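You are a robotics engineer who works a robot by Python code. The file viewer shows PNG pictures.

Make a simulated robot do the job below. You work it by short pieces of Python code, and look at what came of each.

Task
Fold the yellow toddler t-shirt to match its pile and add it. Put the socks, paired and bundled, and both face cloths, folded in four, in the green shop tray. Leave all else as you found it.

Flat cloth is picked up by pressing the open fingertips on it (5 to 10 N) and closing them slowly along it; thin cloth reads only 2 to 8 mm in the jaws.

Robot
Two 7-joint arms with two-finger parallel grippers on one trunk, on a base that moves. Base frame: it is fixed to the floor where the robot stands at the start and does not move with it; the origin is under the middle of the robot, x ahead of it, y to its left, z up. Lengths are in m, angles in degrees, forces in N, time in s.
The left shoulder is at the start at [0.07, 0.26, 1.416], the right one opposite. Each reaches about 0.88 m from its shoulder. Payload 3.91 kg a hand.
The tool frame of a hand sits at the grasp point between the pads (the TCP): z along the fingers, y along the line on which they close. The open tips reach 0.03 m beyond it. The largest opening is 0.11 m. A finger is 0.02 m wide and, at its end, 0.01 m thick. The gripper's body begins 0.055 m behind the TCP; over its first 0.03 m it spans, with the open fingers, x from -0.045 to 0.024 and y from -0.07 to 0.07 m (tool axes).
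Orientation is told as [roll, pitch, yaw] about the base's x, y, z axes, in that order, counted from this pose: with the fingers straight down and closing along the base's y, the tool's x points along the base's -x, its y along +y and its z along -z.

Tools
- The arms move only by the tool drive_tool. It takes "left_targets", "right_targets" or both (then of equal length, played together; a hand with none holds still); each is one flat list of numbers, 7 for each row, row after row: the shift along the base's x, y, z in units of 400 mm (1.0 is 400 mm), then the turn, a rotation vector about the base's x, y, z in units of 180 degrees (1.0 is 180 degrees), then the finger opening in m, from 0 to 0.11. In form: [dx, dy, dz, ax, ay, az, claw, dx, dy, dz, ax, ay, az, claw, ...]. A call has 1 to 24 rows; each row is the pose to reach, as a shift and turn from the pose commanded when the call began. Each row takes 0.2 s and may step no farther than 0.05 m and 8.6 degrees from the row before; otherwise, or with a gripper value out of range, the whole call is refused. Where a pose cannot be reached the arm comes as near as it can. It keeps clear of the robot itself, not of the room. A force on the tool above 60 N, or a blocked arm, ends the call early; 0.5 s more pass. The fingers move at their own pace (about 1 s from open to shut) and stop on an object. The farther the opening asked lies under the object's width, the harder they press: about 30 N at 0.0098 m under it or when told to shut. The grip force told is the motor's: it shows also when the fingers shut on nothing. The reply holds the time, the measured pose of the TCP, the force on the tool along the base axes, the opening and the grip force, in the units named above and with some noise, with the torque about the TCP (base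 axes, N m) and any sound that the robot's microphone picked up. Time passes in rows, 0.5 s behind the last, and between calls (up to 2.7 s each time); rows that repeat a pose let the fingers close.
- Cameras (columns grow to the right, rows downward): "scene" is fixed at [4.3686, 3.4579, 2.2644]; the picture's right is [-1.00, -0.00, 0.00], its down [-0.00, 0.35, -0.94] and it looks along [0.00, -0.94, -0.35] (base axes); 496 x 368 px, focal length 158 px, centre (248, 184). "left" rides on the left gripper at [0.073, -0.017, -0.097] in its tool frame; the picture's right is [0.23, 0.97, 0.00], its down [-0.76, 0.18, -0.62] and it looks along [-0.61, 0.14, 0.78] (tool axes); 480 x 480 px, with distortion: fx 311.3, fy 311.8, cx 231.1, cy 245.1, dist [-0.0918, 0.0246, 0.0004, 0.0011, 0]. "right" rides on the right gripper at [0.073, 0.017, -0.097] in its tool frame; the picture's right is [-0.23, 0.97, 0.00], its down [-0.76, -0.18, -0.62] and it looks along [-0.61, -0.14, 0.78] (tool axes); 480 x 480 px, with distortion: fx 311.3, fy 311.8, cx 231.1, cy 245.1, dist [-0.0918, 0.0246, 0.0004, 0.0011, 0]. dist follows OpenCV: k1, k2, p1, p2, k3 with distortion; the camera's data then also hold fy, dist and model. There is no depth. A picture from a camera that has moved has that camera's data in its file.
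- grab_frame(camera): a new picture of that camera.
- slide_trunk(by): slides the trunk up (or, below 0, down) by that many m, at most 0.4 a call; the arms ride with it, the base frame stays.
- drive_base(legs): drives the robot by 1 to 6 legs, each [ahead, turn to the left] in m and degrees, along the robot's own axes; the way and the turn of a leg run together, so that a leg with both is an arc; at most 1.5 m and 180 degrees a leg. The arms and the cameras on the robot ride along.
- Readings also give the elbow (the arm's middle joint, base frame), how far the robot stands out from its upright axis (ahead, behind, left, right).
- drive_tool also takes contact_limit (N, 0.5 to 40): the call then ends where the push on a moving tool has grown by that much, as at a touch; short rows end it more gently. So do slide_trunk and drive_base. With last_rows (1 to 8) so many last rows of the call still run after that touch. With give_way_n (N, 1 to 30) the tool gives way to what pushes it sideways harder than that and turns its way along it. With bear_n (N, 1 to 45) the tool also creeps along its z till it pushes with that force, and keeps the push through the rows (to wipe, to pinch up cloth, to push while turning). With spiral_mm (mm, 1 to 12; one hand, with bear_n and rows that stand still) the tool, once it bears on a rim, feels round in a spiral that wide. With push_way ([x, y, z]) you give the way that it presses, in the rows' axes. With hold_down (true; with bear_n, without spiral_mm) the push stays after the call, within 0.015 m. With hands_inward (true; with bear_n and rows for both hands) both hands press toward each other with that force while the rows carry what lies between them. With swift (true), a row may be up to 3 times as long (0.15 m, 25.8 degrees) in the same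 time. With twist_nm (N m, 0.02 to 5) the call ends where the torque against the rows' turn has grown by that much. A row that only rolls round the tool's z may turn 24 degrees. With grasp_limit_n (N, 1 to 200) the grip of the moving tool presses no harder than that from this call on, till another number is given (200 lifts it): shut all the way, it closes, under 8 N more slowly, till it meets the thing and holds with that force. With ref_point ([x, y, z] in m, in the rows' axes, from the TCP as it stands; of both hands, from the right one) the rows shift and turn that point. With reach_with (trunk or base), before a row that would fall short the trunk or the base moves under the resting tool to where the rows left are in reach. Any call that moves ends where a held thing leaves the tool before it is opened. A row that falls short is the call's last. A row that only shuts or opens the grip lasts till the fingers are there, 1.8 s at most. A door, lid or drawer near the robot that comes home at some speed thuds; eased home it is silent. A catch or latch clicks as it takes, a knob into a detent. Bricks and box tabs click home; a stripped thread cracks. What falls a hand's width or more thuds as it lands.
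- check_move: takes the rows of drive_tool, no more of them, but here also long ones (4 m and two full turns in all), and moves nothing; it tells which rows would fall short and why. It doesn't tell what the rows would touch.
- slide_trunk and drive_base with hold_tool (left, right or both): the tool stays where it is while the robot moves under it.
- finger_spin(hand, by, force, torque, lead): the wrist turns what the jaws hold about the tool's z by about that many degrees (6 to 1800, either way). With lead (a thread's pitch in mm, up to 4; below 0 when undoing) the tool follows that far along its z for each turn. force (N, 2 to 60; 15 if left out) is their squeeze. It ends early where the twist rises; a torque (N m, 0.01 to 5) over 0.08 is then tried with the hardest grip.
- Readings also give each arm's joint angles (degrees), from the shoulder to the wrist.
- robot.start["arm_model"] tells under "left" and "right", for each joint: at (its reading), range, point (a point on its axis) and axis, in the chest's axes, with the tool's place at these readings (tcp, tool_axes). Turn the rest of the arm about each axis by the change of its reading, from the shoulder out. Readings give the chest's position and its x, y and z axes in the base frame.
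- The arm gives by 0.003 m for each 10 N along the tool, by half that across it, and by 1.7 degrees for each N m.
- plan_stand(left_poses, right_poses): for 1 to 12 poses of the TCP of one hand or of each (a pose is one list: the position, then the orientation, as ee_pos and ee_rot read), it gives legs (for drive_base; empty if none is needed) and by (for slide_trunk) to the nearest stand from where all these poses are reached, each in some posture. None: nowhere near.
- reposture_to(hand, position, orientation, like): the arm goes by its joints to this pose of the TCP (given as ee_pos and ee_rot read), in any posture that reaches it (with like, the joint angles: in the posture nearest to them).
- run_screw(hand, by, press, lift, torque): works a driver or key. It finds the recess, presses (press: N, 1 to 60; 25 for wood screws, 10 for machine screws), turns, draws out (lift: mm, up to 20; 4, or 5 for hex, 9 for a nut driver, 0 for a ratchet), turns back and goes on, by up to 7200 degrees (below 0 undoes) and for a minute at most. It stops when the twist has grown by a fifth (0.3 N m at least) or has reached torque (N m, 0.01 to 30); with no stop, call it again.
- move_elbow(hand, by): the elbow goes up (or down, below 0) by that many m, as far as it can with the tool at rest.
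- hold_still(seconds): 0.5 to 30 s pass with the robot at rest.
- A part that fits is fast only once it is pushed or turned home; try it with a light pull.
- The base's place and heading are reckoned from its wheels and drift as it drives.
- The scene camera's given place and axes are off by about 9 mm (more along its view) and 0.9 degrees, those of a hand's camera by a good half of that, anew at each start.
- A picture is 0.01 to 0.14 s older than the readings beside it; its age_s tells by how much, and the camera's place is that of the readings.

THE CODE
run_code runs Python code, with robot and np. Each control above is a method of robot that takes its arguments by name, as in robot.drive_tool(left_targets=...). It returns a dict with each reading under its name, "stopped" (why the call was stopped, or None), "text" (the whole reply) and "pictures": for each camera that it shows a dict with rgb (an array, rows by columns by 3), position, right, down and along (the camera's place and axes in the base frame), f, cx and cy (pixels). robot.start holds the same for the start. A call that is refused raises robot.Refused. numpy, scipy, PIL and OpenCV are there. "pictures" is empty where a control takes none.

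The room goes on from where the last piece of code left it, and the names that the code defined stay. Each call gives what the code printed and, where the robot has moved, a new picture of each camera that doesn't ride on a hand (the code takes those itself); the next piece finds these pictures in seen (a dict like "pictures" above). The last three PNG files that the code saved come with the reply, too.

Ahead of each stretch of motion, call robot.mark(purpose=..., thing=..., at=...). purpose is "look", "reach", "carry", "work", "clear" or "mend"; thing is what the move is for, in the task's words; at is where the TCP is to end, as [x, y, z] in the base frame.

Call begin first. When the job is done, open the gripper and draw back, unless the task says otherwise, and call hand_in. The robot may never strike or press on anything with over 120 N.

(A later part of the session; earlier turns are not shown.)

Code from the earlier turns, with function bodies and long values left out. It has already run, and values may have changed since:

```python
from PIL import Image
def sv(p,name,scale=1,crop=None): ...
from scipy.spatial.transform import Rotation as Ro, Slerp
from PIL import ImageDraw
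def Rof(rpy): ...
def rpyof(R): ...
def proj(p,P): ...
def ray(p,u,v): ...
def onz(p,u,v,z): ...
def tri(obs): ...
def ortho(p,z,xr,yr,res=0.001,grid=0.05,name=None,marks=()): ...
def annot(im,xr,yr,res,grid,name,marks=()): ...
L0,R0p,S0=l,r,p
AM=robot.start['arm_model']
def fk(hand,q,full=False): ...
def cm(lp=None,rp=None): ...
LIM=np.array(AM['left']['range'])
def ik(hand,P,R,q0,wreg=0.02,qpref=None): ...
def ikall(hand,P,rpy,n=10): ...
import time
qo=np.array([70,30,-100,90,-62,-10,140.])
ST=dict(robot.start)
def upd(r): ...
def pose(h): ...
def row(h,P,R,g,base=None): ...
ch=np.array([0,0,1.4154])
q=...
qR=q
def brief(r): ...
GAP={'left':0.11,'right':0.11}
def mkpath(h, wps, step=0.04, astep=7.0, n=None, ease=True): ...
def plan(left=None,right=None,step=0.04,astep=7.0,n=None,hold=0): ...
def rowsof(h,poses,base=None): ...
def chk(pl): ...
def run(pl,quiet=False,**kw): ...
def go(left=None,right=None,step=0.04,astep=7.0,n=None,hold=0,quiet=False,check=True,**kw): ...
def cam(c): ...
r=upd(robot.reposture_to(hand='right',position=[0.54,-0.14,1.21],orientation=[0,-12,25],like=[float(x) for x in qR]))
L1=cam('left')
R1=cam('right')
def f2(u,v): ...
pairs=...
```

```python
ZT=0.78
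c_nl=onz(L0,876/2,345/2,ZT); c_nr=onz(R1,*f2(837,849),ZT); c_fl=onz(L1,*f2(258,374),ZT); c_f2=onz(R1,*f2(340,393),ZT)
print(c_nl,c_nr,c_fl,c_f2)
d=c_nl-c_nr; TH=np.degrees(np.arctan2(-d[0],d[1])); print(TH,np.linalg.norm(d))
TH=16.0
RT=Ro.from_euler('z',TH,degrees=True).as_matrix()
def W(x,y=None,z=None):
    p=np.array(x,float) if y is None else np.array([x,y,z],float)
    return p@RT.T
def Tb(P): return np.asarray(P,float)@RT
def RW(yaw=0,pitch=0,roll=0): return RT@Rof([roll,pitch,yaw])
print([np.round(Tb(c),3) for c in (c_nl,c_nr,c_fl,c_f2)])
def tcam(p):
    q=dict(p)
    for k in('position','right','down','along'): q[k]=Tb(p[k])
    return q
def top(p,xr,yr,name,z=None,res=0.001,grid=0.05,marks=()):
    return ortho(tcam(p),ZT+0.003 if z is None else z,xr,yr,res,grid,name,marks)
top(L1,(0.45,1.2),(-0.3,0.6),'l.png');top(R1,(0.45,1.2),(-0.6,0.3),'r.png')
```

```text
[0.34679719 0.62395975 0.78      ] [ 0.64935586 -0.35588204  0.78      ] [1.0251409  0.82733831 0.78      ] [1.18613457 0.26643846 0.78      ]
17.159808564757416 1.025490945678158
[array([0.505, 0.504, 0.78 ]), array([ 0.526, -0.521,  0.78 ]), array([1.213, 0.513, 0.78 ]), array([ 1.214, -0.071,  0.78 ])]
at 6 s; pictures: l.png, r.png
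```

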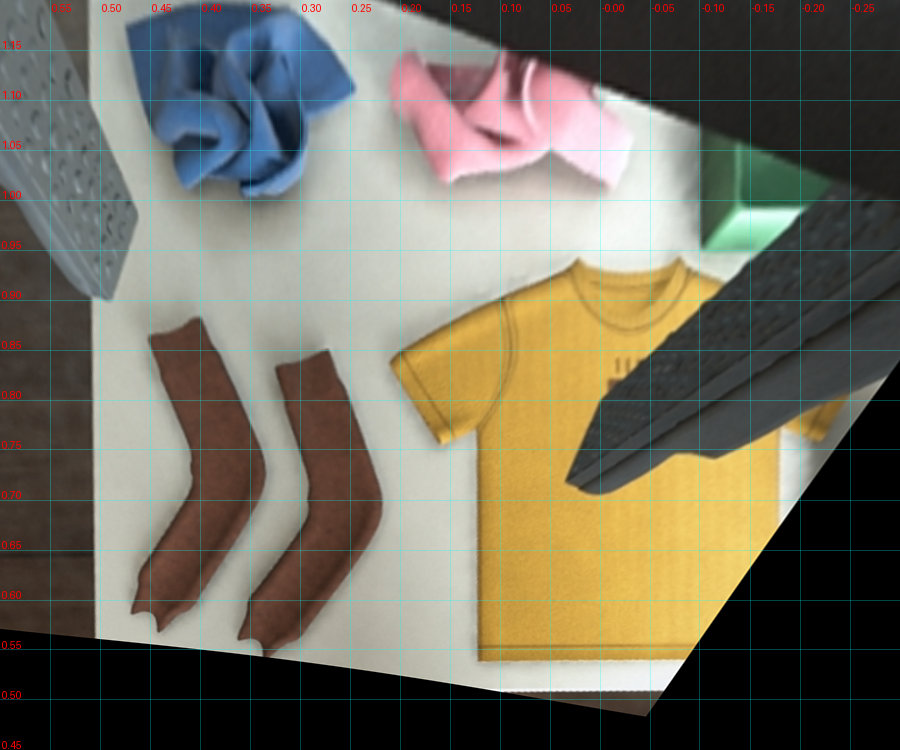

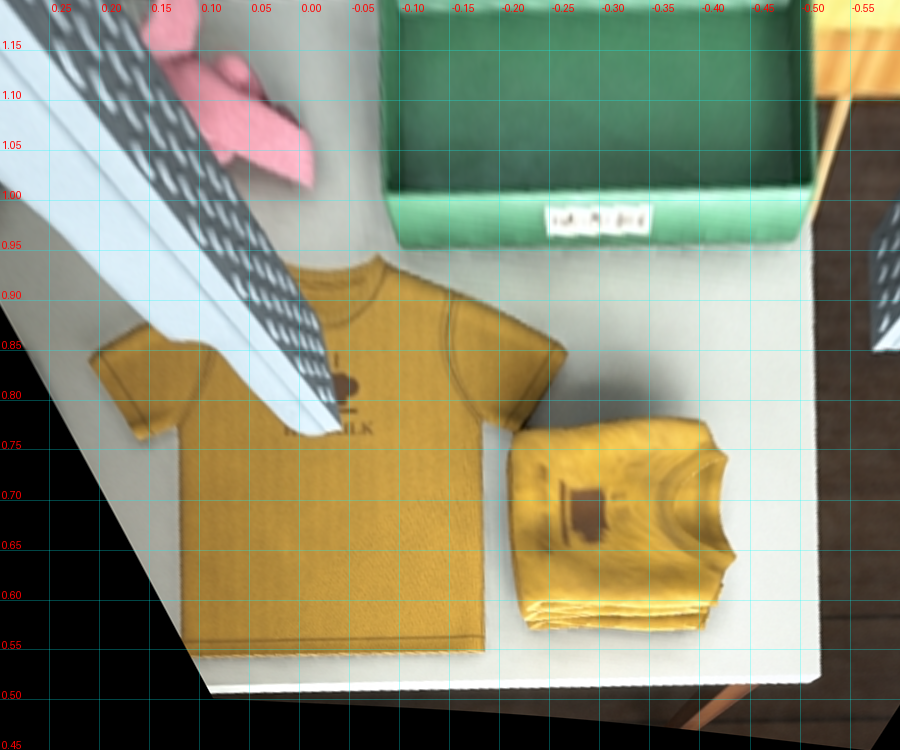

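```python
sv(np.rot90(R1['rgb'],2),'a.png',6,(195,280,360,430))
print('pile corner',tri([(R0p,443/2,609/2),(R1,*f2(446,829))]))
def skew(a): return np.array([[0,-a[2],a[1]],[a[2],0,-a[0]],[-a[1],a[0],0]])
AX={h:np.array([np.array(a)/np.linalg.norm(a) for a in AM[h]['axis']]) for h in AM}
def vfk(h,Q):
    m=AM[h]; N=len(Q); R=np.tile(np.eye(3),(N,1,1)); t=np.zeros((N,3)); pts=[];axs=[]
    for i in range(7):
        a=AX[h][i]; c=np.array(m['point'][i]); K=skew(a); th=np.radians(Q[:,i]-m['at'][i])[:,None,None]
        pts.append(R@c+t); axs.append(R@a)
        Ri=np.eye(3)+np.sin(th)*K+(1-np.cos(th))*(K@K)
        t=t+np.einsum('nij,nj->ni',R,c-Ri@c); R=R@Ri
    return R@np.array(m['tcp'])+t,R@np.array(m['tool_axes']).T,np.stack(pts,1),np.stack(axs,1)
def vik(h,P,R,Q0=None,it=60):
    N=len(P); mid=LIM.mean(1); half=(LIM[:,1]-LIM[:,0])/2
    Q=np.tile([70,30,-100,90,-60,-10,60.],(N,1)) if Q0 is None else np.array(np.broadcast_to(Q0,(N,7)),float)
    for k in range(it):
        p,r,pts,axs=vfk(h,Q)
        w=Ro.from_matrix(R@r.transpose(0,2,1)).as_rotvec()
        if k==0 and Q0 is None:
            p,r,pts,axs=vfk(h,Q)
        e=np.c_[P-p,w*0.3]
        J=np.concatenate([np.cross(axs,p[:,None]-pts),axs*0.3],2).transpose(0,2,1)
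        Ji=J.transpose(0,2,1)@np.linalg.inv(J@J.transpose(0,2,1)+1e-4*np.eye(6))
        dq=np.einsum('nij,nj->ni',Ji,e)
        g=-(np.exp(-(LIM[:,1]-Q)/15)-np.exp(-(Q-LIM[:,0])/15))*0.25*(k<it-8)
        dq+=g-np.einsum('nij,nj->ni',Ji@J,g)
        dq=np.degrees(dq); dq*=np.minimum(1,15/np.abs(dq).max(1,keepdims=True).clip(1e-9))
        Q=Q+dq; Q[:,:6]=np.clip(Q[:,:6],LIM[:6,0],LIM[:6,1]); Q[:,6]=(Q[:,6]+180)%360-180
    p,r,pts,axs=vfk(h,Q)
    ok=(np.linalg.norm(P-p,axis=1)<0.002)&(Ro.from_matrix(R@r.transpose(0,2,1)).magnitude()<0.02)
    m=np.minimum(Q-LIM[:,0],LIM[:,1]-Q).min(1)
    return Q,np.where(ok,m,-9),pts
def margins(keys,stands):
    # keys: (hand, table xyz, table R); stands: (X,Y,heading,zc) in table axes
    out=np.zeros((len(stands),len(keys))); S=np.array(stands,float)
    Rz=Ro.from_euler('z',-S[:,2:3],degrees=True).as_matrix()
    for j,(h,P,R) in enumerate(keys):
        Pl=np.einsum('nij,nj->ni',Rz,np.array(P)-S[:,[0,1,3]])
        out[:,j]=vik(h,Pl,Rz@R)[1]
    return out
import itertools
def RTt(yaw=0,pitch=0,roll=0): return Rof([roll,pitch,yaw])
def tilt(ax,deg,R): return Ro.from_rotvec(np.radians(deg)*np.array(ax,float)/np.linalg.norm(ax)).as_matrix()@R
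X_,Y_=[1,0,0],[0,1,0]
keys=[('left',[0.905,-0.108,0.81],tilt(Y_,-15,RTt(-180))),('right',[0.555,-0.108,0.81],RTt(0)),
('left',[0.88,0.18,1.14],RTt(-90)),('right',[0.88,-0.17,1.14],RTt(90)),
('left',[0.6,0.18,0.82],tilt(Y_,30,RTt(-90))),('right',[0.6,-0.17,0.82],tilt(Y_,30,RTt(90))),
('left',[0.83,0.14,0.81],RTt(-90)),('right',[0.83,-0.17,0.81],RTt(90)),
('left',[0.725,0.18,0.81],RTt(-180)),('right',[0.595,0.18,0.81],RTt(0)),
('left',[0.725,-0.17,0.83],RTt(-180)),('right',[0.595,-0.17,0.83],RTt(0)),
('left',[0.725,-0.23,0.88],RTt(-180)),('right',[0.595,-0.23,0.88],RTt(0))]
stands=list(itertools.product([0.1,0.15,0.2,0.25],[-0.15,-0.1,-0.05,0,0.05],[-25,-16,-8,0],[1.2,1.27,1.34]))
t0=time.time(); M=margins(keys,stands); print(time.time()-t0)
for i in np.argsort(-(np.minimum(M,12).sum(1)))[:12]: print(stands[i],np.round(M[i]).astype(int))
```

```text
pile corner (array([ 0.61016963, -0.06457793,  0.79024905]), [array([-0.3, -0.1]), array([0.2, 0.2])])
1.5279130935668945
(0.25, -0.15, 0, 1.27) [16  8 12  9 18 21 25 13 25 -9 16 14  7 17]
(0.25, -0.15, 0, 1.2) [20  7  7  2 16 22 22 16 22 -9 16 17  8 15]
(0.25, -0.1, -8, 1.2) [22  7  9 -9 17 19 22 10 21 -9 18 12 10 12]
(0.25, -0.1, 0, 1.27) [ 3 14 14 16 19 24 24 22 25 -9  8 12 -9 13]
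(0.25, -0.1, 0, 1.2) [10 13  9  8 18 25 23 22 22 -9  9 19 -9 10]
(0.25, -0.1, -8, 1.27) [23  8 12  2 20 17 25  6 25 -9 18  6  9  6]
(0.25, -0.15, 0, 1.34) [ 0  8 15 11 20 18 27  5 29 -9 15  6  6  8]
(0.25, -0.05, -8, 1.27) [12 10 14  9 21 22 25 15 24 -9 10  2  1  0]
(0.25, -0.05, -8, 1.2) [16 14 11 -9 20 23 23 18 21 -9 11  9  2  6]
(0.25, -0.15, -8, 1.2) [24  1  6 -9 14 12 22  1 20 -9 23 10 17 15]
(0.25, 0, -25, 1.34) [29 11 11 -9 27  2 29 -9 31 -9 23 16 15 15]
(0.25, 0.05, -25, 1.34) [14 14 13 -9 27  8 28 -9 29 -9 15 18  4 20]
at 6 s; pictures: a.png
```

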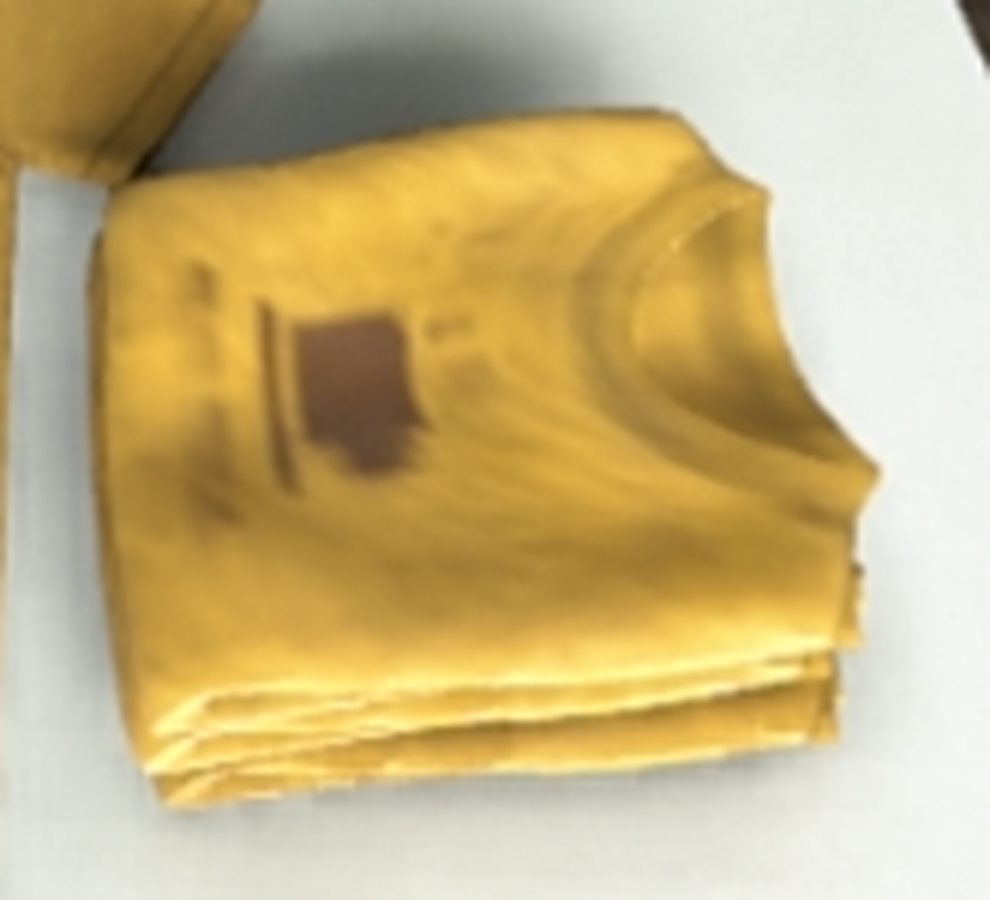

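```python
def segd(A,B,n=6):
    # min distance between two polylines (N,k,3)
    def samp(A):
        s=np.linspace(0,1,n)[None,None,:,None]; return (A[:,:-1,None]*(1-s)+A[:,1:,None]*s).reshape(len(A),-1,3)
    a,b=samp(A),samp(B); return np.linalg.norm(a[:,:,None]-b[:,None],axis=-1).min((1,2))
def pairm(pl,Rl,pr,Rr,stands):
    S=np.array(stands,float); Rz=Ro.from_euler('z',-S[:,2:3],degrees=True).as_matrix(); o=[];ln=[]
    for h,P,R in(('left',pl,Rl),('right',pr,Rr)):
        Pl=np.einsum('nij,nj->ni',Rz,np.array(P)-S[:,[0,1,3]]); Q,m,pts=vik(h,Pl,Rz@R); o.append(m); ln.append(pts[:,[1,3,5,6]])
    return np.minimum(*o),segd(*ln)
stands=list(itertools.product([0.18,0.24,0.3],[-0.15,-0.08,0,0.07],[-35,-25,-16,-8,0,10,20],[1.22,1.29,1.36]))
def step(poses):
    ms=[pairm(*p,stands) for p in poses]
    return np.min([np.where(d>0.11,m,np.minimum(m,-1)) for m,d in ms],0)
z=0.81
S={}
for nm,yf in(('R',-0.105),('L',0.05)):
    S['pinch'+nm]=step([([0.908,yf,z],RTt(-180),[0.557,yf,z],RTt(0))])
S['A1']=step([([0.908,-0.19,1.14],RTt(-180),[0.557,-0.19,1.14],RTt(0)),([0.908,0.13,z],tilt(X_,-30,RTt(-180)),[0.557,0.13,z],tilt(X_,-30,RTt(0)))])
S['A2']=step([([0.87,-0.1,z],RTt(-180),[0.557,-0.1,z],RTt(0)),([0.87,0.05,z+.01],tilt(X_,-30,RTt(-180)),[0.557,0.05,z+.01],tilt(X_,-30,RTt(0)))])
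S['A3']=step([([0.91,0.115,z],RTt(-90),[0.91,-0.015,z],RTt(90)),([0.56,0.115,z+.02],tilt(Y_,25,RTt(-90)),[0.56,-0.015,z+.02],tilt(Y_,25,RTt(90)))])
S['A4']=step([([0.73,-0.02,z],RTt(-180),[0.57,-0.02,z],RTt(0)),([0.73,-0.24,1.02],RTt(-90),[0.73,-0.40,1.02],RTt(90)),([0.6,-0.24,.87],tilt(Y_,20,RTt(-90)),[0.6,-0.40,.87],tilt(Y_,20,RTt(90)))])
S['B1']=step([([0.88,0.18,1.14],RTt(-90),[0.88,-0.17,1.14],RTt(90)),([0.62,0.18,z+.01],tilt(Y_,30,RTt(-90)),[0.62,-0.17,z+.01],tilt(Y_,30,RTt(90)))])
S['B2']=step([([0.85,0.14,z],RTt(-90),[0.85,-0.17,z],RTt(90))])
S['B3a']=step([([0.75,0.18,z],RTt(-180),[0.62,0.18,z],RTt(0)),([0.75,-0.17,z+.02],tilt(X_,25,RTt(-180)),[0.62,-0.17,z+.02],tilt(X_,25,RTt(0)))])
S['B3b']=step([([0.62,0.18,z],RTt(0),[0.75,0.18,z],RTt(180)),([0.62,-0.17,z+.02],tilt(X_,25,RTt(0)),[0.75,-0.17,z+.02],tilt(X_,25,RTt(180)))])
S['B4']=step([([0.62,-0.01,z],RTt(-90),[0.62,-0.17,z],RTt(90)),([0.73,-0.24,1.02],RTt(-90),[0.73,-0.40,1.02],RTt(90)),([0.6,-0.24,.87],tilt(Y_,20,RTt(-90)),[0.6,-0.40,.87],tilt(Y_,20,RTt(90)))])
for k,v in S.items():
    print(k,(v>5).sum(),[(stands[i],int(v[i])) for i in np.argsort(-v)[:5]])
for ks in(['pinchR','A1','A2','A3','A4'],['pinchR','B1','B2','B3a','B4'],['pinchR','B1','B2'],['pinchL','B1','B2']):
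    A=np.array([S[k] for k in ks]).T
    print(ks); [print('  ',stands[i],A[i].astype(int)) for i in np.argsort(-np.minimum(A,12).sum(1))[:5]]
```

```text
pinchR 16 [((0.3, 0.07, -35, 1.36), 14), ((0.24, 0.07, -35, 1.29), 13), ((0.3, 0, -16, 1.22), 13), ((0.3, 0, -35, 1.36), 10), ((0.3, -0.08, -8, 1.29), 9)]
pinchL 2 [((0.3, 0.07, -8, 1.29), 8), ((0.3, 0.07, -8, 1.22), 6), ((0.3, 0, 0, 1.29), 4), ((0.3, 0.07, -25, 1.36), 4), ((0.24, 0.07, -25, 1.36), 4)]
A1 0 [((0.18, -0.15, -35, 1.22), -9), ((0.18, -0.15, -35, 1.29), -9), ((0.18, -0.15, -35, 1.36), -9), ((0.18, -0.15, -25, 1.22), -9), ((0.18, -0.15, -25, 1.29), -9)]
A2 0 [((0.18, -0.15, -35, 1.22), -9), ((0.18, -0.15, -35, 1.29), -9), ((0.18, -0.15, -35, 1.36), -9), ((0.18, -0.15, -25, 1.22), -9), ((0.18, -0.15, -25, 1.29), -9)]
A3 6 [((0.3, 0.07, 0, 1.22), 15), ((0.3, -0.08, 10, 1.22), 14), ((0.3, 0, 0, 1.22), 9), ((0.3, 0.07, 0, 1.29), 9), ((0.3, -0.08, 10, 1.29), 7)]
A4 2 [((0.3, 0.07, -35, 1.36), 8), ((0.3, 0, -25, 1.36), 5), ((0.3, 0.07, -35, 1.29), 4), ((0.24, -0.15, 0, 1.36), 4), ((0.24, 0, -25, 1.36), 4)]
B1 67 [((0.3, 0, 0, 1.36), 20), ((0.3, 0.07, -8, 1.36), 20), ((0.3, 0, 0, 1.29), 19), ((0.3, -0.08, 10, 1.36), 19), ((0.3, 0.07, 0, 1.36), 19)]
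B2 63 [((0.3, 0.07, -8, 1.36), 25), ((0.3, 0, 0, 1.36), 25), ((0.3, -0.15, 10, 1.36), 24), ((0.3, 0, 0, 1.29), 23), ((0.3, 0.07, -8, 1.29), 23)]
B3a 0 [((0.18, -0.15, -35, 1.22), -9), ((0.18, -0.15, -35, 1.29), -9), ((0.18, -0.15, -35, 1.36), -9), ((0.18, -0.15, -25, 1.22), -9), ((0.18, -0.15, -25, 1.29), -9)]
B3b 0 [((0.18, -0.15, -35, 1.22), -9), ((0.18, -0.15, -35, 1.29), -9), ((0.18, -0.15, -35, 1.36), -9), ((0.18, -0.15, -25, 1.22), -9), ((0.18, -0.15, -25, 1.29), -9)]
B4 54 [((0.24, 0, -25, 1.22), 15), ((0.24, -0.08, -16, 1.22), 15), ((0.24, -0.08, -16, 1.29), 15), ((0.3, 0.07, -35, 1.29), 14), ((0.3, 0.07, -35, 1.22), 14)]
['pinchR', 'A1', 'A2', 'A3', 'A4']
   (0.3, 0.07, -35, 1.36) [14 -9 -9 -9  8]
   (0.24, 0.07, -35, 1.29) [13 -9 -9 -9  2]
   (0.3, 0, -25, 1.36) [ 8 -9 -9 -9  5]
   (0.3, 0, -16, 1.22) [13 -9 -9 -9  2]
   (0.3, 0.07, -35, 1.29) [ 7 -9 -9 -9  4]
['pinchR', 'B1', 'B2', 'B3a', 'B4']
   (0.3, -0.08, -8, 1.29) [ 9 14 14 -9  4]
   (0.3, -0.15, 0, 1.29) [ 5 14 16 -9  6]
   (0.3, -0.08, -8, 1.22) [ 6 11 16 -9  5]
   (0.3, 0, -16, 1.22) [13  8 14 -9  2]
   (0.3, -0.15, 0, 1.22) [ 3 11 18 -9  7]
['pinchR', 'B1', 'B2']
   (0.3, -0.08, -8, 1.29) [ 9 14 14]
   (0.3, 0, -16, 1.22) [13  8 14]
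   (0.3, -0.08, -8, 1.22) [ 6 11 16]
   (0.3, -0.15, 0, 1.29) [ 5 14 16]
   (0.3, 0, -16, 1.29) [ 5 11 10]
['pinchL', 'B1', 'B2']
   (0.3, 0.07, -8, 1.29) [ 8 19 23]
   (0.3, 0.07, -8, 1.22) [ 6 16 22]
   (0.3, 0, 0, 1.29) [ 4 19 23]
   (0.3, 0.07, -16, 1.29) [ 3 17 19]
   (0.3, 0, 0, 1.22) [ 2 18 23]
at 6 s; pictures: none, as the robot has not moved
```

```python
xs=np.arange(0.25,0.76,0.05); ys=np.arange(0.6,-0.31,-0.05)
def rmap(h,dz,R):
    P=np.array([[x,y,dz] for x in xs[::-1] for y in ys]); Q,m,_=vik(h,P,np.tile(R,(len(P),1,1)),it=80)
    m=m.reshape(len(xs),-1)
    print('     '+''.join('%4d'%round(y*100) for y in ys))
    for x,r_ in zip(xs[::-1],m): print('%.2f '%x+''.join('%4d'%v if v>=0 else '   .' for v in r_))
for dz,nm,R in[(-0.4,'y-90',RTt(-90)),(-0.52,'y-90',RTt(-90)),(-0.45,'y0',RTt(0)),(-0.2,'y-90',RTt(-90)),(-0.45,'y-90 tips to -y 25',tilt(X_,-25,RTt(-90))),(-0.45,'y-90 tips to +y 25',tilt(X_,25,RTt(-90))),(-0.45,'y-90 tips fwd 25',tilt(Y_,-25,RTt(-90))),(-0.45,'y-90 tips back 25',tilt(Y_,25,RTt(-90)))]:
    print(dz,nm); rmap('left',dz,R)
```

```text
60  55  50  45  40  35  30  25  20  15  10   5   0  -5 -10 -15 -20 -25 -30
0.75    .   .   .   .   .   .   .   .   .   .   .   .   .   .   .   .   .   .   .
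0.70    .   .   .   .   .   .   .   .   .   .   .   .   .   .   .   .   .   .   .
0.65    .   .   2  18  21  21  21  21  21  21  16   7   .   .   .   .   .   .   .
0.60    2  22  21  21  22  22  22  22  22  22  21  18   9   .   .   .   .   .   .
0.55   21  21  21  22  22  22  22  23  23  23  22  22  15   7   .   .   .   .   .
0.50   21  21  21  21  21  22  22  22  23  23  23  22  18  10   2   .   .   .   .
0.45   21  20  20  21  21  21  21  22  22  23  23  22  19  11   4   .   .   .   .
0.40   20  20  20  20  20  20  21  21  22  22  22  22  18  11   4   .   .   .   .
0.35   20  19  19  19  19  16  14  13  14  17  21  21  15   9   3   .   .   .   .
0.30   23  21  19  17  11   8   5   5   6   9  13  18  12   6   0   .   .   .   .
0.25   30  25  17  10   4   0   .   .   .   2   6  12   6   1   .   .   .   .   .
-0.52 y-90
       60  55  50  45  40  35  30  25  20  15  10   5   0  -5 -10 -15 -20 -25 -30
0.75    .   .   .   .   .   .   .   .   .   .   .   .   .   .   .   .   .   .   .
0.70    .   .   .   .   .   .   .   .   .   .   .   .   .   .   .   .   .   .   .
0.65    .   .   .   .   .   0   5   5   0   .   .   .   .   .   .   .   .   .   .
0.60    .   .  11  27  28  27  26  26  25  24  18   7   .   .   .   .   .   .   .
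0.55    9  31  29  29  28  27  27  26  25  24  23  19   9   .   .   .   .   .   .
0.50   32  31  30  29  29  28  27  26  26  25  24  22  16   7   .   .   .   .   .
0.45   32  32  31  30  29  28  27  26  25  24  23  22  18  11   2   .   .   .   .
0.40   34  33  32  31  29  28  27  26  25  24  23  21  19  12   5   .   .   .   .
0.35   37  36  34  32  30  28  26  25  23  22  21  20  18  11   5   .   .   .   .
0.30   41  40  38  34  30  27  25  24  22  21  19  18  16  10   4   .   .   .   .
0.25   47  41  34  29  24  21  19  19  20  18  17  16  13   7   2   .   .   .   .
-0.45 y0
       60  55  50  45  40  35  30  25  20  15  10   5   0  -5 -10 -15 -20 -25 -30
0.75    .   .   .   .   .   .   .   .   .   .   .   .   .   .   .   .   .   .   .
0.70    .   .   .   .   .   .   .   .   .   .   .   .   .   .   .   .   .   .   .
0.65    .   .   .   6  19  24  22  22  21  20   9   .   .   .   .   .   .   .   .
0.60    .  15  25  24  23  23  22  21  20  19  17  16   5   .   .   .   .   .   .
0.55   26  25  24  24  23  23  22  21  19  18  16  14  13   5   .   .   .   .   .
0.50   25  25  24  24  23  23  22  20  16  12  10   9   9   9   2   .   .   .   .
0.45   25  25  24  24  23  22  21  14   8   4   1   .   .   2   5   .   .   .   .
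0.40   26  25  25  24  23  22  16   7   0   .   0   3   5   6   .   .   .   .   .
0.35   27  26  25  24  23  21  10   0   .   1   7  10  12   8   1   .   .   .   .
0.30   31  29  27  24  19  15   4   .   3  11  17  19  12   6   0   .   .   .   .
0.25   38  31  24  17  12   9   .   3   7  10  14  14   8   3   .   .   .   .   .
-0.2 y-90
       60  55  50  45  40  35  30  25  20  15  10   5   0  -5 -10 -15 -20 -25 -30
0.75    .   .   .   .   .   .   .   .   .   .   .   .   .   .   .   .   .   .   .
0.70    .   .   .   .   .   .   3   4   3   0   .   .   .   .   .   .   .   .   .
0.65    .   .   3  10  12  13  15  16  17  18  17  12   3   .   .   .   .   .   .
0.60    0   8   9  11  13  15  16  18  19  20  21  20  12   3   .   .   .   .   .
0.55    6   7   9  11  13  15  17  18  20  21  22  23  17   9   0   .   .   .   .
0.50    4   5   7   9  12  14  17  19  21  22  24  24  19  12   4   .   .   .   .
0.45    1   2   4   7  10  13  16  19  21  23  25  26  20  13   6   .   .   .   .
0.40    .   .   0   4   8  12   9   9  10  13  17  22  20  13   6   .   .   .   .
0.35    .   .   .   0   5   1   .   .   0   3   7  13  18  12   5   .   .   .   .
0.30   25   .   .   .   .   .   .   .   .   .   .   5  13   9   3   .   .   .   .
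0.25   21  11   3   .   .   .   .   .   .   .   .   .   6   5   0   .   .   .   .
-0.45 y-90 tips to -y 25
       60  55  50  45  40  35  30  25  20  15  10   5   0  -5 -10 -15 -20 -25 -30
0.75    .   .   .   .   .   .   .   .   .   .   .   .   .   .   .   .   .   .   .
0.70    .   .   .   .   .   .   .   .   0   .   .   .   .   .   .   .   .   .   .
0.65    .   .   .   .   8  18  26  31  33  34  30  23  15   5   .   .   .   .   .
0.60    .   .   7  22  31  34  35  35  36  36  36  33  26  18   8   .   .   .   .
0.55    .  13  28  33  34  35  35  36  36  37  37  36  32  25  17   7   .   .   .
0.50   15  30  32  33  34  35  36  36  37  37  37  37  36  29  21  13   3   .   .
0.45   30  31  32  34  35  36  36  37  37  37  37  36  36  31  24  16   8   .   .
0.40   30  32  33  35  36  37  35  32  31  31  33  36  35  32  24  17   9   1   .
0.35   31  33  35  37  36  31  27  24  23  23  25  27  32  31  24  17  10   2   .
0.30   34  37  40  35  29  24  20  17  16  16  17  20  25  30  22  16   9   2   .
0.25   41  44  37  30  23  18  14  11   9   9  11  14  19  25  20  13   7   1   .
-0.45 y-90 tips to +y 25
       60  55  50  45  40  35  30  25  20  15  10   5   0  -5 -10 -15 -20 -25 -30
0.75    .   .   .   .   .   .   .   .   .   .   .   .   .   .   .   .   .   .   .
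0.70    .   .   .   .   .   .   .   .   .   .   .   .   .   .   .   .   .   .   .
0.65    .   .   .   3  11  11   2   .   .   .   .   .   .   .   .   .   .   .   .
0.60   20  18  16  14  13  12  10   9   8   7   .   .   .   .   .   .   .   .   .
0.55   19  17  15  14  13  12  11  10   9   8   6   .   .   .   .   .   .   .   .
0.50   19  17  15  13  12  12  11  11  10   9   8   3   .   .   .   .   .   .   .
0.45   18  16  14  12  11  11  11  11  11  10   9   5   .   .   .   .   .   .   .
0.40   18  15  12  11  10  10  10  10  11  10   9   4   .   .   .   .   .   .   .
0.35   18  14  11   9   8   8   9   9  10  10   9   3   .   .   .   .   .   .   .
0.30   19  13  10   7   6   6   7   8   9   9   6   1   .   .   .   .   .   .   .
0.25   22  14   8   5   4   2   3   5   7   7   3   .   .   .   .   .   .   .   .
-0.45 y-90 tips fwd 25
       60  55  50  45  40  35  30  25  20  15  10   5   0  -5 -10 -15 -20 -25 -30
0.75    .   .   .   1  20  25  28  28  24  18   .   .   .   .   .   .   .   .   .
0.70    .  18  32  42  41  39  38  36  35  33  27  19  13   .   .   .   .   .   .
0.65   31  45  44  42  41  39  37  35  33  31  29  26  18  11   2   .   .   .   .
0.60   46  46  44  43  41  39  36  33  31  29  26  24  21  14   8   .   .   .   .
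0.55   48  47  46  44  41  38  35  32  29  26  24  22  20  15   9   4   .   .   .
0.50   51  50  48  43  39  37  34  30  26  23  21  19  17  13   7   5   .   .   .
0.45   55  47  40  35  31  28  27  26  23  19  17  15  14   9   4   0   0   .   .
0.40   47  39  33  28  23  20  19  19  18  14  12  11  10   5   0   .   .   .   .
0.35   41  34  27  21  17  14  12  12   9   6   6   6   3   .   .   .   .   .   .
0.30   37  29  22  17  12   9   7   6   .   .   0   .   .   .   .   .   .   .   .
0.25   34  26  19  13   9   5   2   2   .   .   .   .   .   .   .   .   .   .   .
-0.45 y-90 tips back 25
       60  55  50  45  40  35  30  25  20  15  10   5   0  -5 -10 -15 -20 -25 -30
0.75    .   .   .   .   .   .   .   .   .   .   .   .   .   .   .   .   .   .   .
0.70    .   .   .   .   .   .   .   .   .   .   .   .   .   .   .   .   .   .   .
0.65    .   .   .   .   .   .   .   .   .   .   .   .   .   .   .   .   .   .   .
0.60    .   .   .   .   .   .   .   .   .   .   .   .   .   .   .   .   .   .   .
0.55    .   .   .   .   .   2   7   8   7   3   .   .   .   .   .   .   .   .   .
0.50    .   .   6  12  13  15  16  17  18  18  18  12   3   .   .   .   .   .   .
0.45    2  11  12  14  15  16  18  19  20  20  21  19  12   2   .   .   .   .   .
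0.40   11  12  13  15  16  17  19  20  21  22  22  22  16   8   .   .   .   .   .
0.35   12  13  14  15  16  18  19  20  22  23  23  23  18  11   3   .   .   .   .
0.30   12  13  14  15  16  18  19  21  22  23  24  24  19  12   4   .   .   .   .
0.25   12  12  13  15  16  18  19  20  21  23  24  24  18  11   4   .   .   .   .
at 6 s; pictures: none, as the robot has not moved
```

```python
acc=np.mean([cam('scene')['rgb'].astype(float) for i in range(6)],0)
S1=cam('scene'); im=(255*(acc/255)**0.65).astype(np.uint8)
x0,y0,k=400,140,10
I=Image.fromarray(im).crop((x0,y0,496,250)).resize((960,1100),Image.BICUBIC); D=ImageDraw.Draw(I)
def dot(P,c):
    u,v=proj(S1,np.array(P,float)); u=(u+.5-x0)*k; v=(v+.5-y0)*k; D.ellipse([u-3,v-3,u+3,v+3],fill=c)
for P in (c_nl,c_fl,c_nr): dot(P,'red')
for z in np.arange(0,1.5,0.1): dot([0,0,z],'cyan'); dot([0.2,0,z],'yellow')
dot(ST['left_ee_pos'],'magenta');dot(ST['right_ee_pos'],'magenta');dot(ST['left_elbow'],'magenta')
I.save('a.png')
```

```text
at 6 s; pictures: a.png
```

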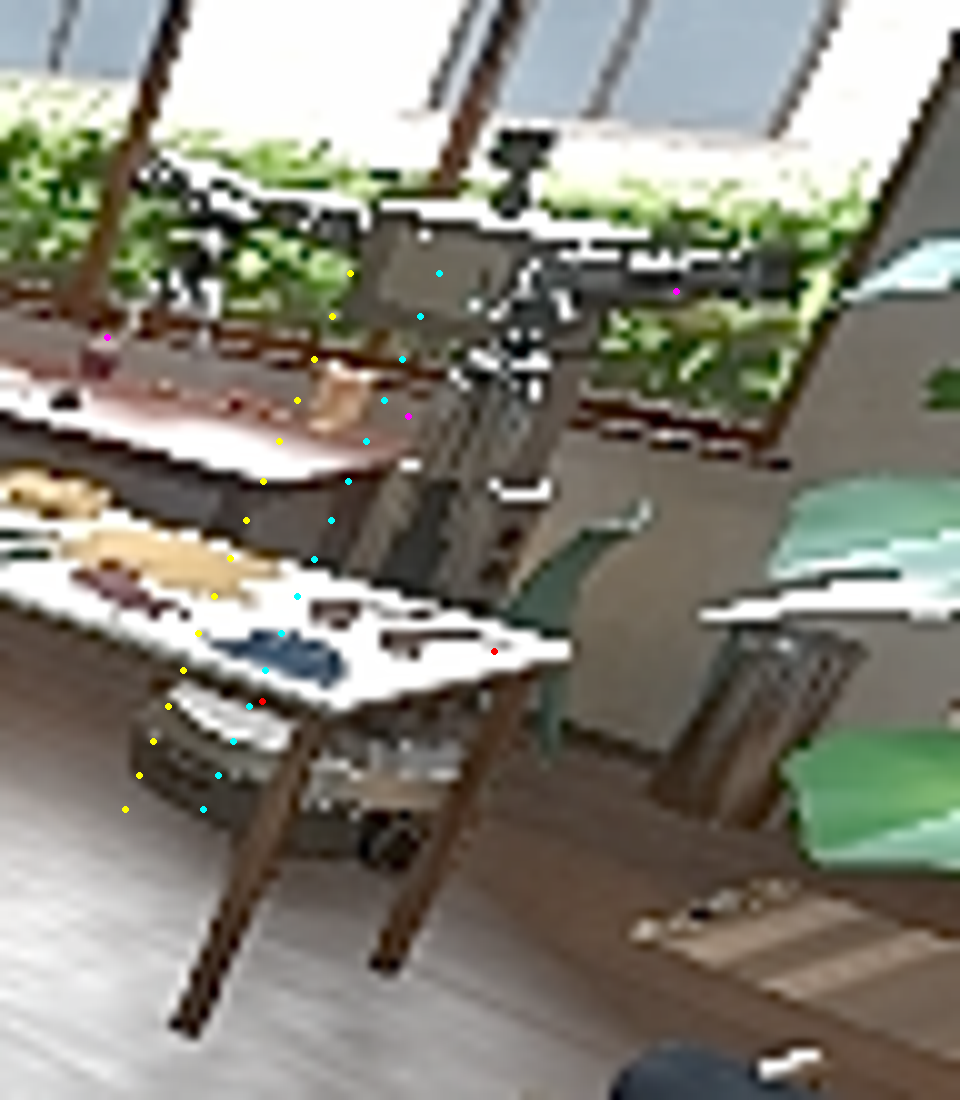

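```python
def stand():
    x,y,h=ST['robot x, y, heading']; p=Tb([x,y,0]); return np.round([p[0],p[1],h-TH,ST['chest position'][2]],3)
robot.mark(purpose='reach',thing='yellow toddler t-shirt',at=[float(v) for v in W(0.908,-0.105,0.81)])
r=upd(robot.drive_base(legs=[[0.305,8]])); brief(r); print(stand())
L2=cam('left');R2=cam('right')
sv(np.rot90(L2['rgb'],2),'l.png',2); sv(np.rot90(R2['rgb'],2),'r.png',2)
```

```text
t=8.9 stop=None
 left p=[0.7161, 0.517, 1.2103] r=[-0.2, -6.0, 3.6] F=[0.0, -0.2, -0.3] gap=0.11 gf=0.1 q=[120, 59, -122, 111, -75, 8, 135]
 right p=[0.8575, -0.0383, 1.2101] r=[-0.1, -11.9, 33.3] F=[-0.7, -0.1, -0.1] gap=0.11 gf=0.0 q=[111, 22, -111, 107, -66, 4, 150] 
 
[ 0.297 -0.062 -7.8    1.415]
at 9 s; pictures: scene, l.png, r.png
```

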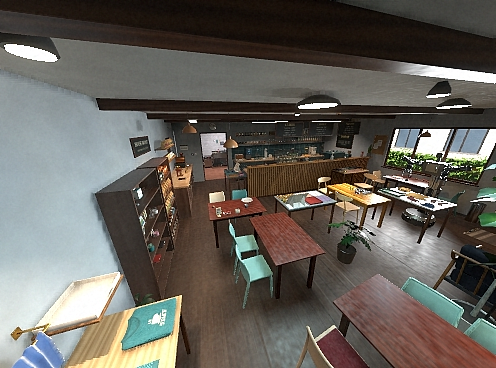

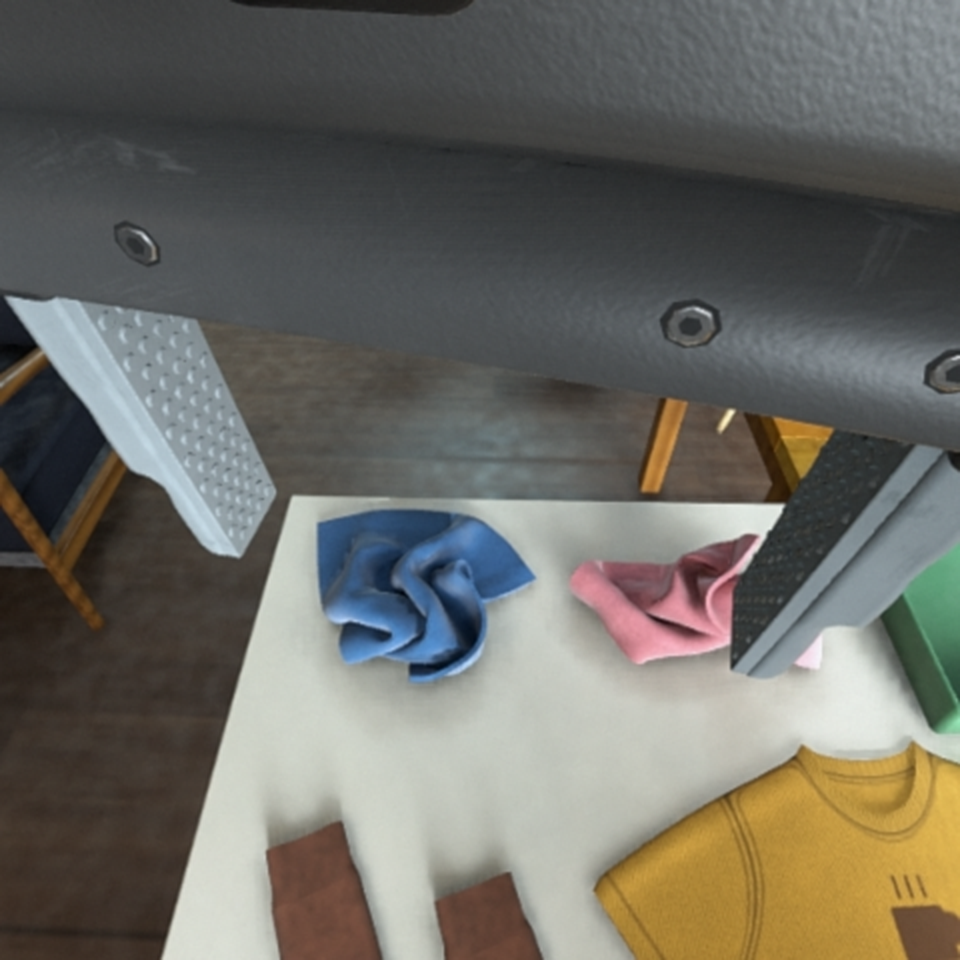

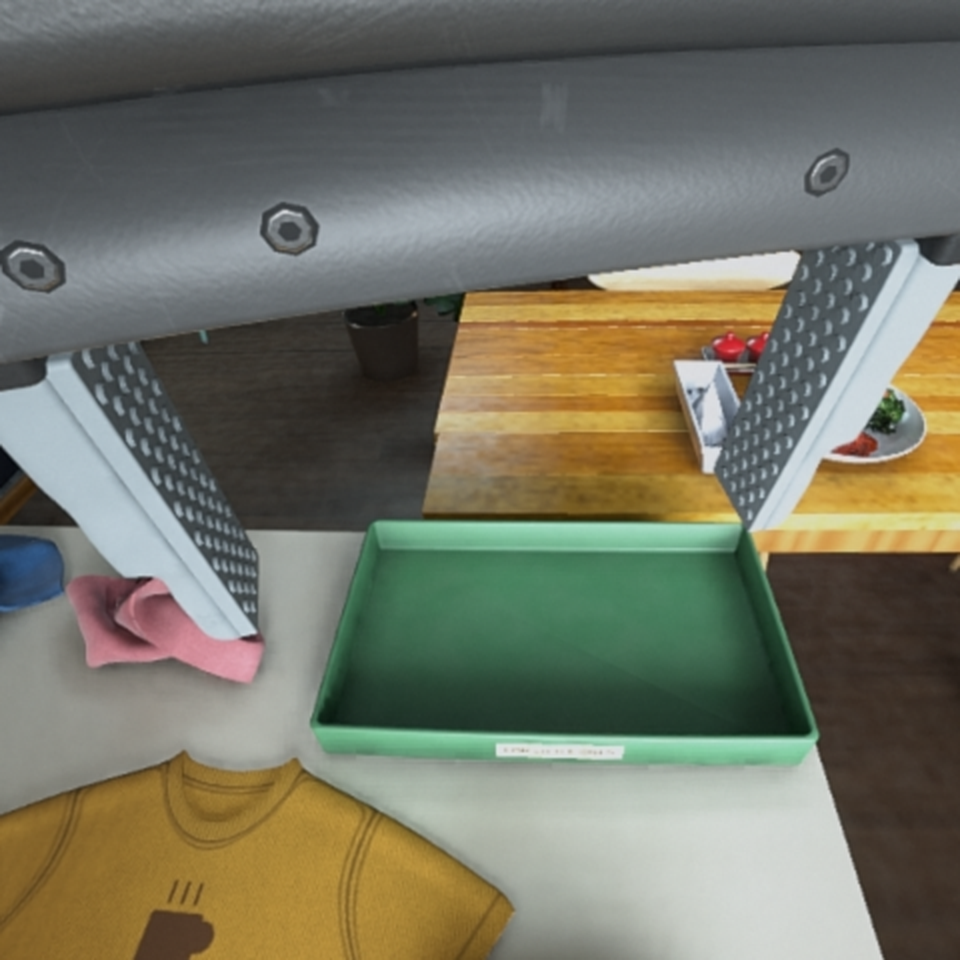

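```python
for k,(a,b) in {'rimNL':((330,478),(312,724)),'rimNR':((660,449),(818,738)),'rimFL':((348,375),(373,523)),'rimFR':((613,353),(746,523)),'collarR':((318,511),(298,757)),'sleeveR':((477,558),(514,910))}.items():
    X,e=tri([(R1,*f2(*a)),(R2,*f2(*b))]); print(k,np.round(Tb(X),3),e)
top(L2,(0.75,1.25),(-0.15,0.55),'l.png',res=0.0007);top(R2,(0.75,1.25),(-0.55,0.3),'r.png',res=0.0008)
def Wp(P,R,g=None): return (W(P),RT@R,g)
def yawpath(y0,y1,n): return np.linspace(y0,y1,n)
print(Tb(pose('left')[0]),rpyof(RT.T@pose('left')[1]),Tb(pose('right')[0]),rpyof(RT.T@pose('right')[1]))
```

```text
rimNL [ 0.952 -0.099  0.829] [array([1.3, 0.3]), array([-1.9, -0.5])]
rimNR [ 0.961 -0.495  0.823] [array([ 0.4, -0.2]), array([-0.6,  0.1])]
rimFL [ 1.178 -0.097  0.832] [array([0.4, 0.1]), array([-0.5, -0.2])]
rimFR [ 1.199 -0.49   0.821] [array([ 0.1, -0.1]), array([-0.2,  0. ])]
collarR [ 0.943 -0.077  0.785] [array([0.9, 0.2]), array([-1.2, -0.3])]
sleeveR [ 0.843 -0.265  0.789] [array([ 0.9, -0.1]), array([-1.5, -0.2])]
[0.83086401 0.29958839 1.2103    ] [ -0.2  -6.  -12.4] [ 0.81372499 -0.27317536  1.2101    ] [ -0.1 -11.9  17.3]
at 9 s; pictures: l.png, r.png
```

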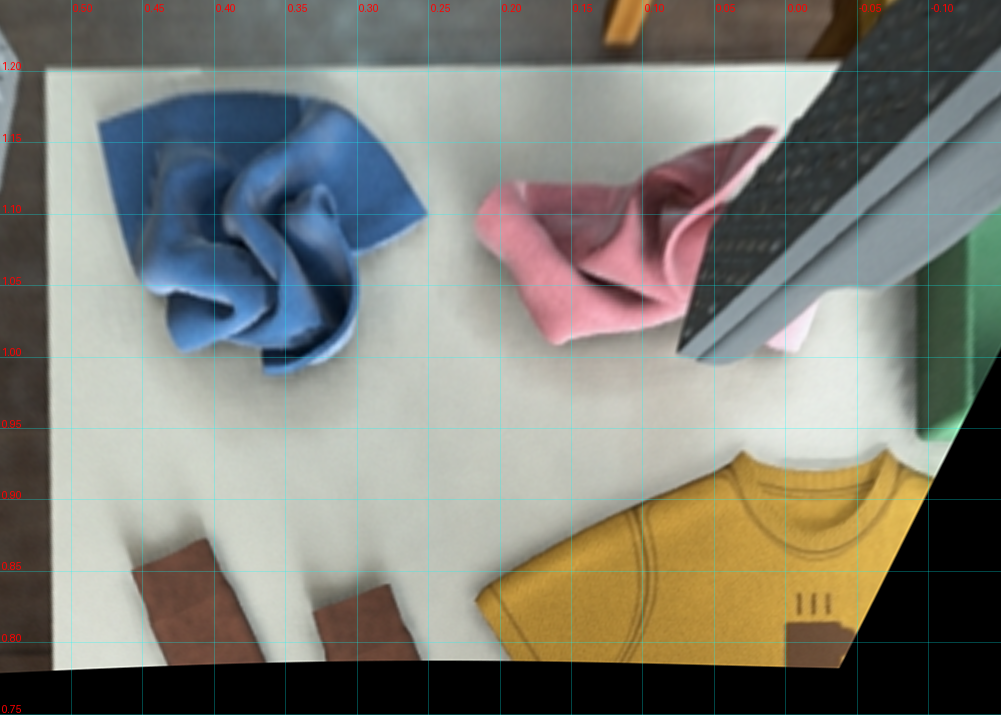

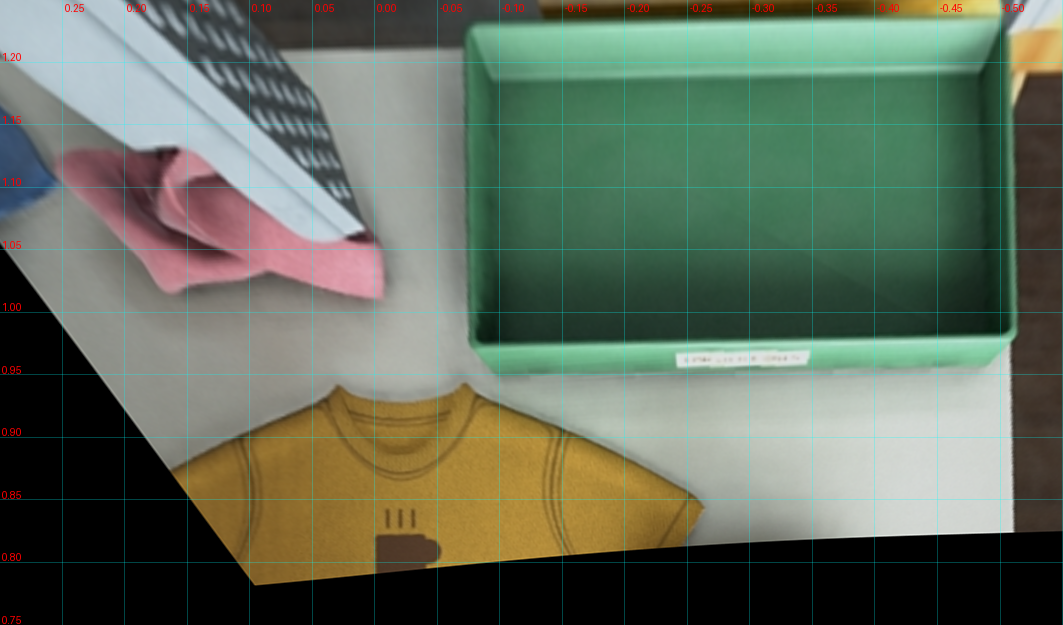

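```python
r=upd(robot.slide_trunk(by=-0.125)); print(stand())
def lin(P0,P1,y0,y1,n,g=None,R0=None,p0=0,p1=0):
    return [Wp(np.array(P0)+(np.array(P1)-np.array(P0))*s,RTt(y0+(y1-y0)*s,p0+(p1-p0)*s),g) for s in np.linspace(0,1,n+1)[1:]]
def tp(h):
    P,R=pose(h); return Tb(P),RT.T@R
def withg(wps,g0,g1): return [(P,R,g0+(g1-g0)*(i+1)/len(wps)) for i,(P,R,_) in enumerate(wps)]
wl=withg(lin(tp('left')[0],[0.905,-0.10,0.91],-12.4,-180,6,p0=-6),0.11,0.045)
wr=withg(lin(tp('right')[0],[0.557,-0.10,0.95],17.3,0,3,p0=-12),0.11,0.045)
pl=plan(wl,wr,astep=7.8); print(len(pl['left']),chk(pl))
```

```text
[ 0.297 -0.062 -7.8    1.289]
23 right hand would fall short: row 8, 9, 10, 11, 12, 13, 14, 15, 16, 17, 18, 19, 20, 21, 22, 23 (row 8: joint 5, 7 at its end (1 is at the shoulder); short by 0.008 m and 1.0 degrees; another posture of the arm reaches the last pose; with reach_with the robot looks for a place from which the rows are in reach)
at 11 s; pictures: scene
```

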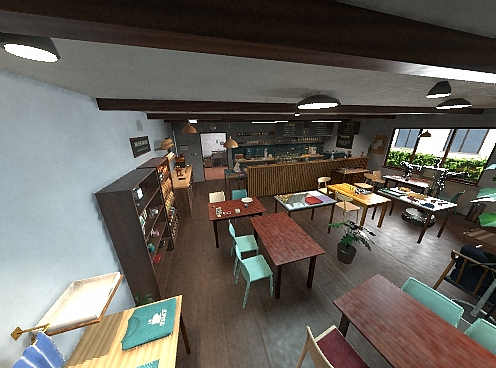

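```python
def ik1(h,P,R,q,it=12):
    Q=np.array(q,float)[None]; P=P[None]; R=R[None]
    for k in range(it):
        p,r,pts,axs=vfk(h,Q); w=Ro.from_matrix(R@r.transpose(0,2,1)).as_rotvec(); e=np.c_[P-p,w*0.3][0]
        J=np.concatenate([np.cross(axs,p[:,None]-pts),axs*0.3],2)[0].T
        Ji=J.T@np.linalg.inv(J@J.T+1e-4*np.eye(6))
        g=-(np.exp(-(LIM[:,1]-Q[0])/12)-np.exp(-(Q[0]-LIM[:,0])/12))*0.15*(k<it-4)
        dq=np.degrees(Ji@e+g-Ji@J@g); dq*=min(1,15/max(np.abs(dq).max(),1e-9)); Q=np.clip(Q+dq,LIM[:,0],LIM[:,1])
    p,r,pts,axs=vfk(h,Q); ok=np.linalg.norm(P-p)<0.002 and Ro.from_matrix(R[0]@r[0].T).magnitude()<0.02
    mm=np.minimum(Q[0]-LIM[:,0],LIM[:,1]-Q[0])
    return Q[0],(mm.min() if ok else -9),int(mm.argmin())+1,pts[0]
def dense(poses,step=0.04,astep=12):
    out=[poses[0]]
    for (P0,Ra),(P1,Rb) in zip(poses[:-1],poses[1:]):
        n=int(max(1,np.ceil(np.linalg.norm(np.array(P1)-P0)/step),np.ceil(np.degrees(Ro.from_matrix(Rb@Ra.T).magnitude())/astep)))
        sl=Slerp([0,1],Ro.from_matrix([Ra,Rb]))
        out+=[(np.array(P0)+(np.array(P1)-P0)*s,sl(s).as_matrix()) for s in np.linspace(0,1,n+1)[1:]]
    return out
def sim(h,keys,st=None,q=None,start=None,pr=True):
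    # keys in table axes: (P,R) or (P,R,stand)
    st=stand() if st is None else st; q=np.array(ST[h+'_joint angles']) if q is None else q
    prev=start or tp(h); res=[]
    for k in keys:
        st1=k[2] if len(k)>2 and k[2] is not None else st
        D=dense([prev,(np.array(k[0],float),k[1])])[1:]
        if np.abs(np.array(st1)-st).max()>0 and len(D)<4: D=D+[D[-1]]*3
        mn=(99,0)
        for i,(P,R) in enumerate(D):
            s=np.array(st)+(np.array(st1)-st)*(i+1)/len(D); Rz=Ro.from_euler('z',-s[2],degrees=True).as_matrix()
            q,m,j,pts=ik1(h,Rz@(P-s[[0,1,3]]),Rz@R,q); mn=min(mn,(m,j))
        res.append((int(mn[0]),mn[1])); prev=(np.array(k[0],float),k[1]); st=np.array(st1,float)
    if pr: print(h,res,np.round(q))
    return res,q
def rot_pair(c,half,ang): 
    d=np.array([np.cos(np.radians(ang)),np.sin(np.radians(ang)),0])*half; return np.array(c)+d,np.array(c)-d
kl=[([0.87,0.1,1.0],RTt(-96)),([0.905,-0.1,0.9],RTt(-180)),([0.908,-0.105,0.81],RTt(-180))]
kr=[([0.68,-0.36,1.03],RTt(70)),([0.557,-0.1,0.9],RTt(180)),([0.557,-0.105,0.81],RTt(180))]
for c,a in[([0.7325,-0.07,0.95],0),([0.7325,-0.04,1.05],0),([0.76,-0.02,1.13],15),([0.83,0,1.14],50),([0.9,0.0,1.14],90)]:
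    A,B=rot_pair(c,0.175,a); kl.append((A,RTt(-180+a))); kr.append((B,RTt(180+a)))
A,B=rot_pair([0.61,0,0.82],0.175,90); kl.append((A,tilt(Y_,-30,RTt(-90)))); kr.append((B,tilt(Y_,-30,RTt(270))))
sim('left',kl);sim('right',kr)
```

```text
left [(13, 5), (16, 2), (8, 2), (14, 2), (18, 5), (17, 5), (15, 5), (14, 5), (-9, 3)] [  71.   30. -147.  137.  -17.  -89.   75.]
right [(15, 4), (7, 2), (9, 2), (4, 2), (3, 2), (6, 2), (16, 2), (14, 2), (0, 5)] [  75.  -21. -145.  120.  -84.  -56.  -28.]
at 11 s; pictures: none, as the robot has not moved
```

```python
kl=[([0.87,0.1,1.0],RTt(-96)),([0.905,-0.1,0.9],RTt(-180)),([0.908,-0.105,0.81],RTt(-180))]
kr=[([0.66,-0.36,1.03],RTt(70)),([0.557,-0.1,0.9],RTt(180)),([0.557,-0.105,0.81],RTt(180))]
for c,a,t in[([0.7325,-0.095,0.95],0,0),([0.75,-0.08,1.05],0,0),([0.78,-0.05,1.14],15,-5),([0.86,-0.02,1.16],50,-15),([0.965,0.0,1.16],90,-25),([0.66,0,0.82],90,-25)]:
    A,B=rot_pair(c,0.175,a); kl.append((A,tilt(Y_,t,RTt(-180+a)))); kr.append((B,tilt(Y_,t,RTt(180+a))))
sim('left',kl);sim('right',kr)
robot.mark(purpose='reach',thing='yellow toddler t-shirt',at=[float(v) for v in W(0.908,-0.105,0.81)])
r=go([Wp(*kl[0],0.11)],[Wp(*kr[0],0.11)],astep=7.8)
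L3=cam('left');R3=cam('right')
sv(np.rot90(R3['rgb'],2),'r.png',2); top(R3,(0.5,0.95),(-0.5,0.15),'a.png',res=0.0007); top(L3,(0.5,1.05),(-0.4,0.25),'l.png',res=0.0007)
```

```text
left [(13, 5), (16, 2), (8, 2), (12, 2), (17, 5), (17, 5), (18, 5), (19, 5), (9, 4)] [  68.   38. -127.  131.  -63.  -70.   97.]
right [(11, 4), (7, 4), (9, 2), (7, 2), (7, 2), (12, 2), (17, 4), (19, 2), (13, 5)] [  76.   -3. -130.  114.  -70.  -51.  -66.]
t=14.0 stop=None
 left p=[0.809, 0.3358, 0.9988] r=[-0.1, -0.1, -80.1] F=[0.5, 0.0, 0.0] gap=0.11 gf=0.0 q=[105, 27, -123, 97, -63, 10, 70]
 right p=[0.734, -0.1645, 1.0291] r=[-0.1, 0.0, 85.8] F=[-0.2, -0.3, 0.0] gap=0.11 gf=0.0 q=[110, 36, -119, 133, -67, 1, 106] 
 left joints allow a turn about the tool's z of: [250.0, -100.0] | right joints allow a turn about the tool's z of: [60.0, -270.0]
at 14 s; pictures: scene, r.png, a.png, l.png
```

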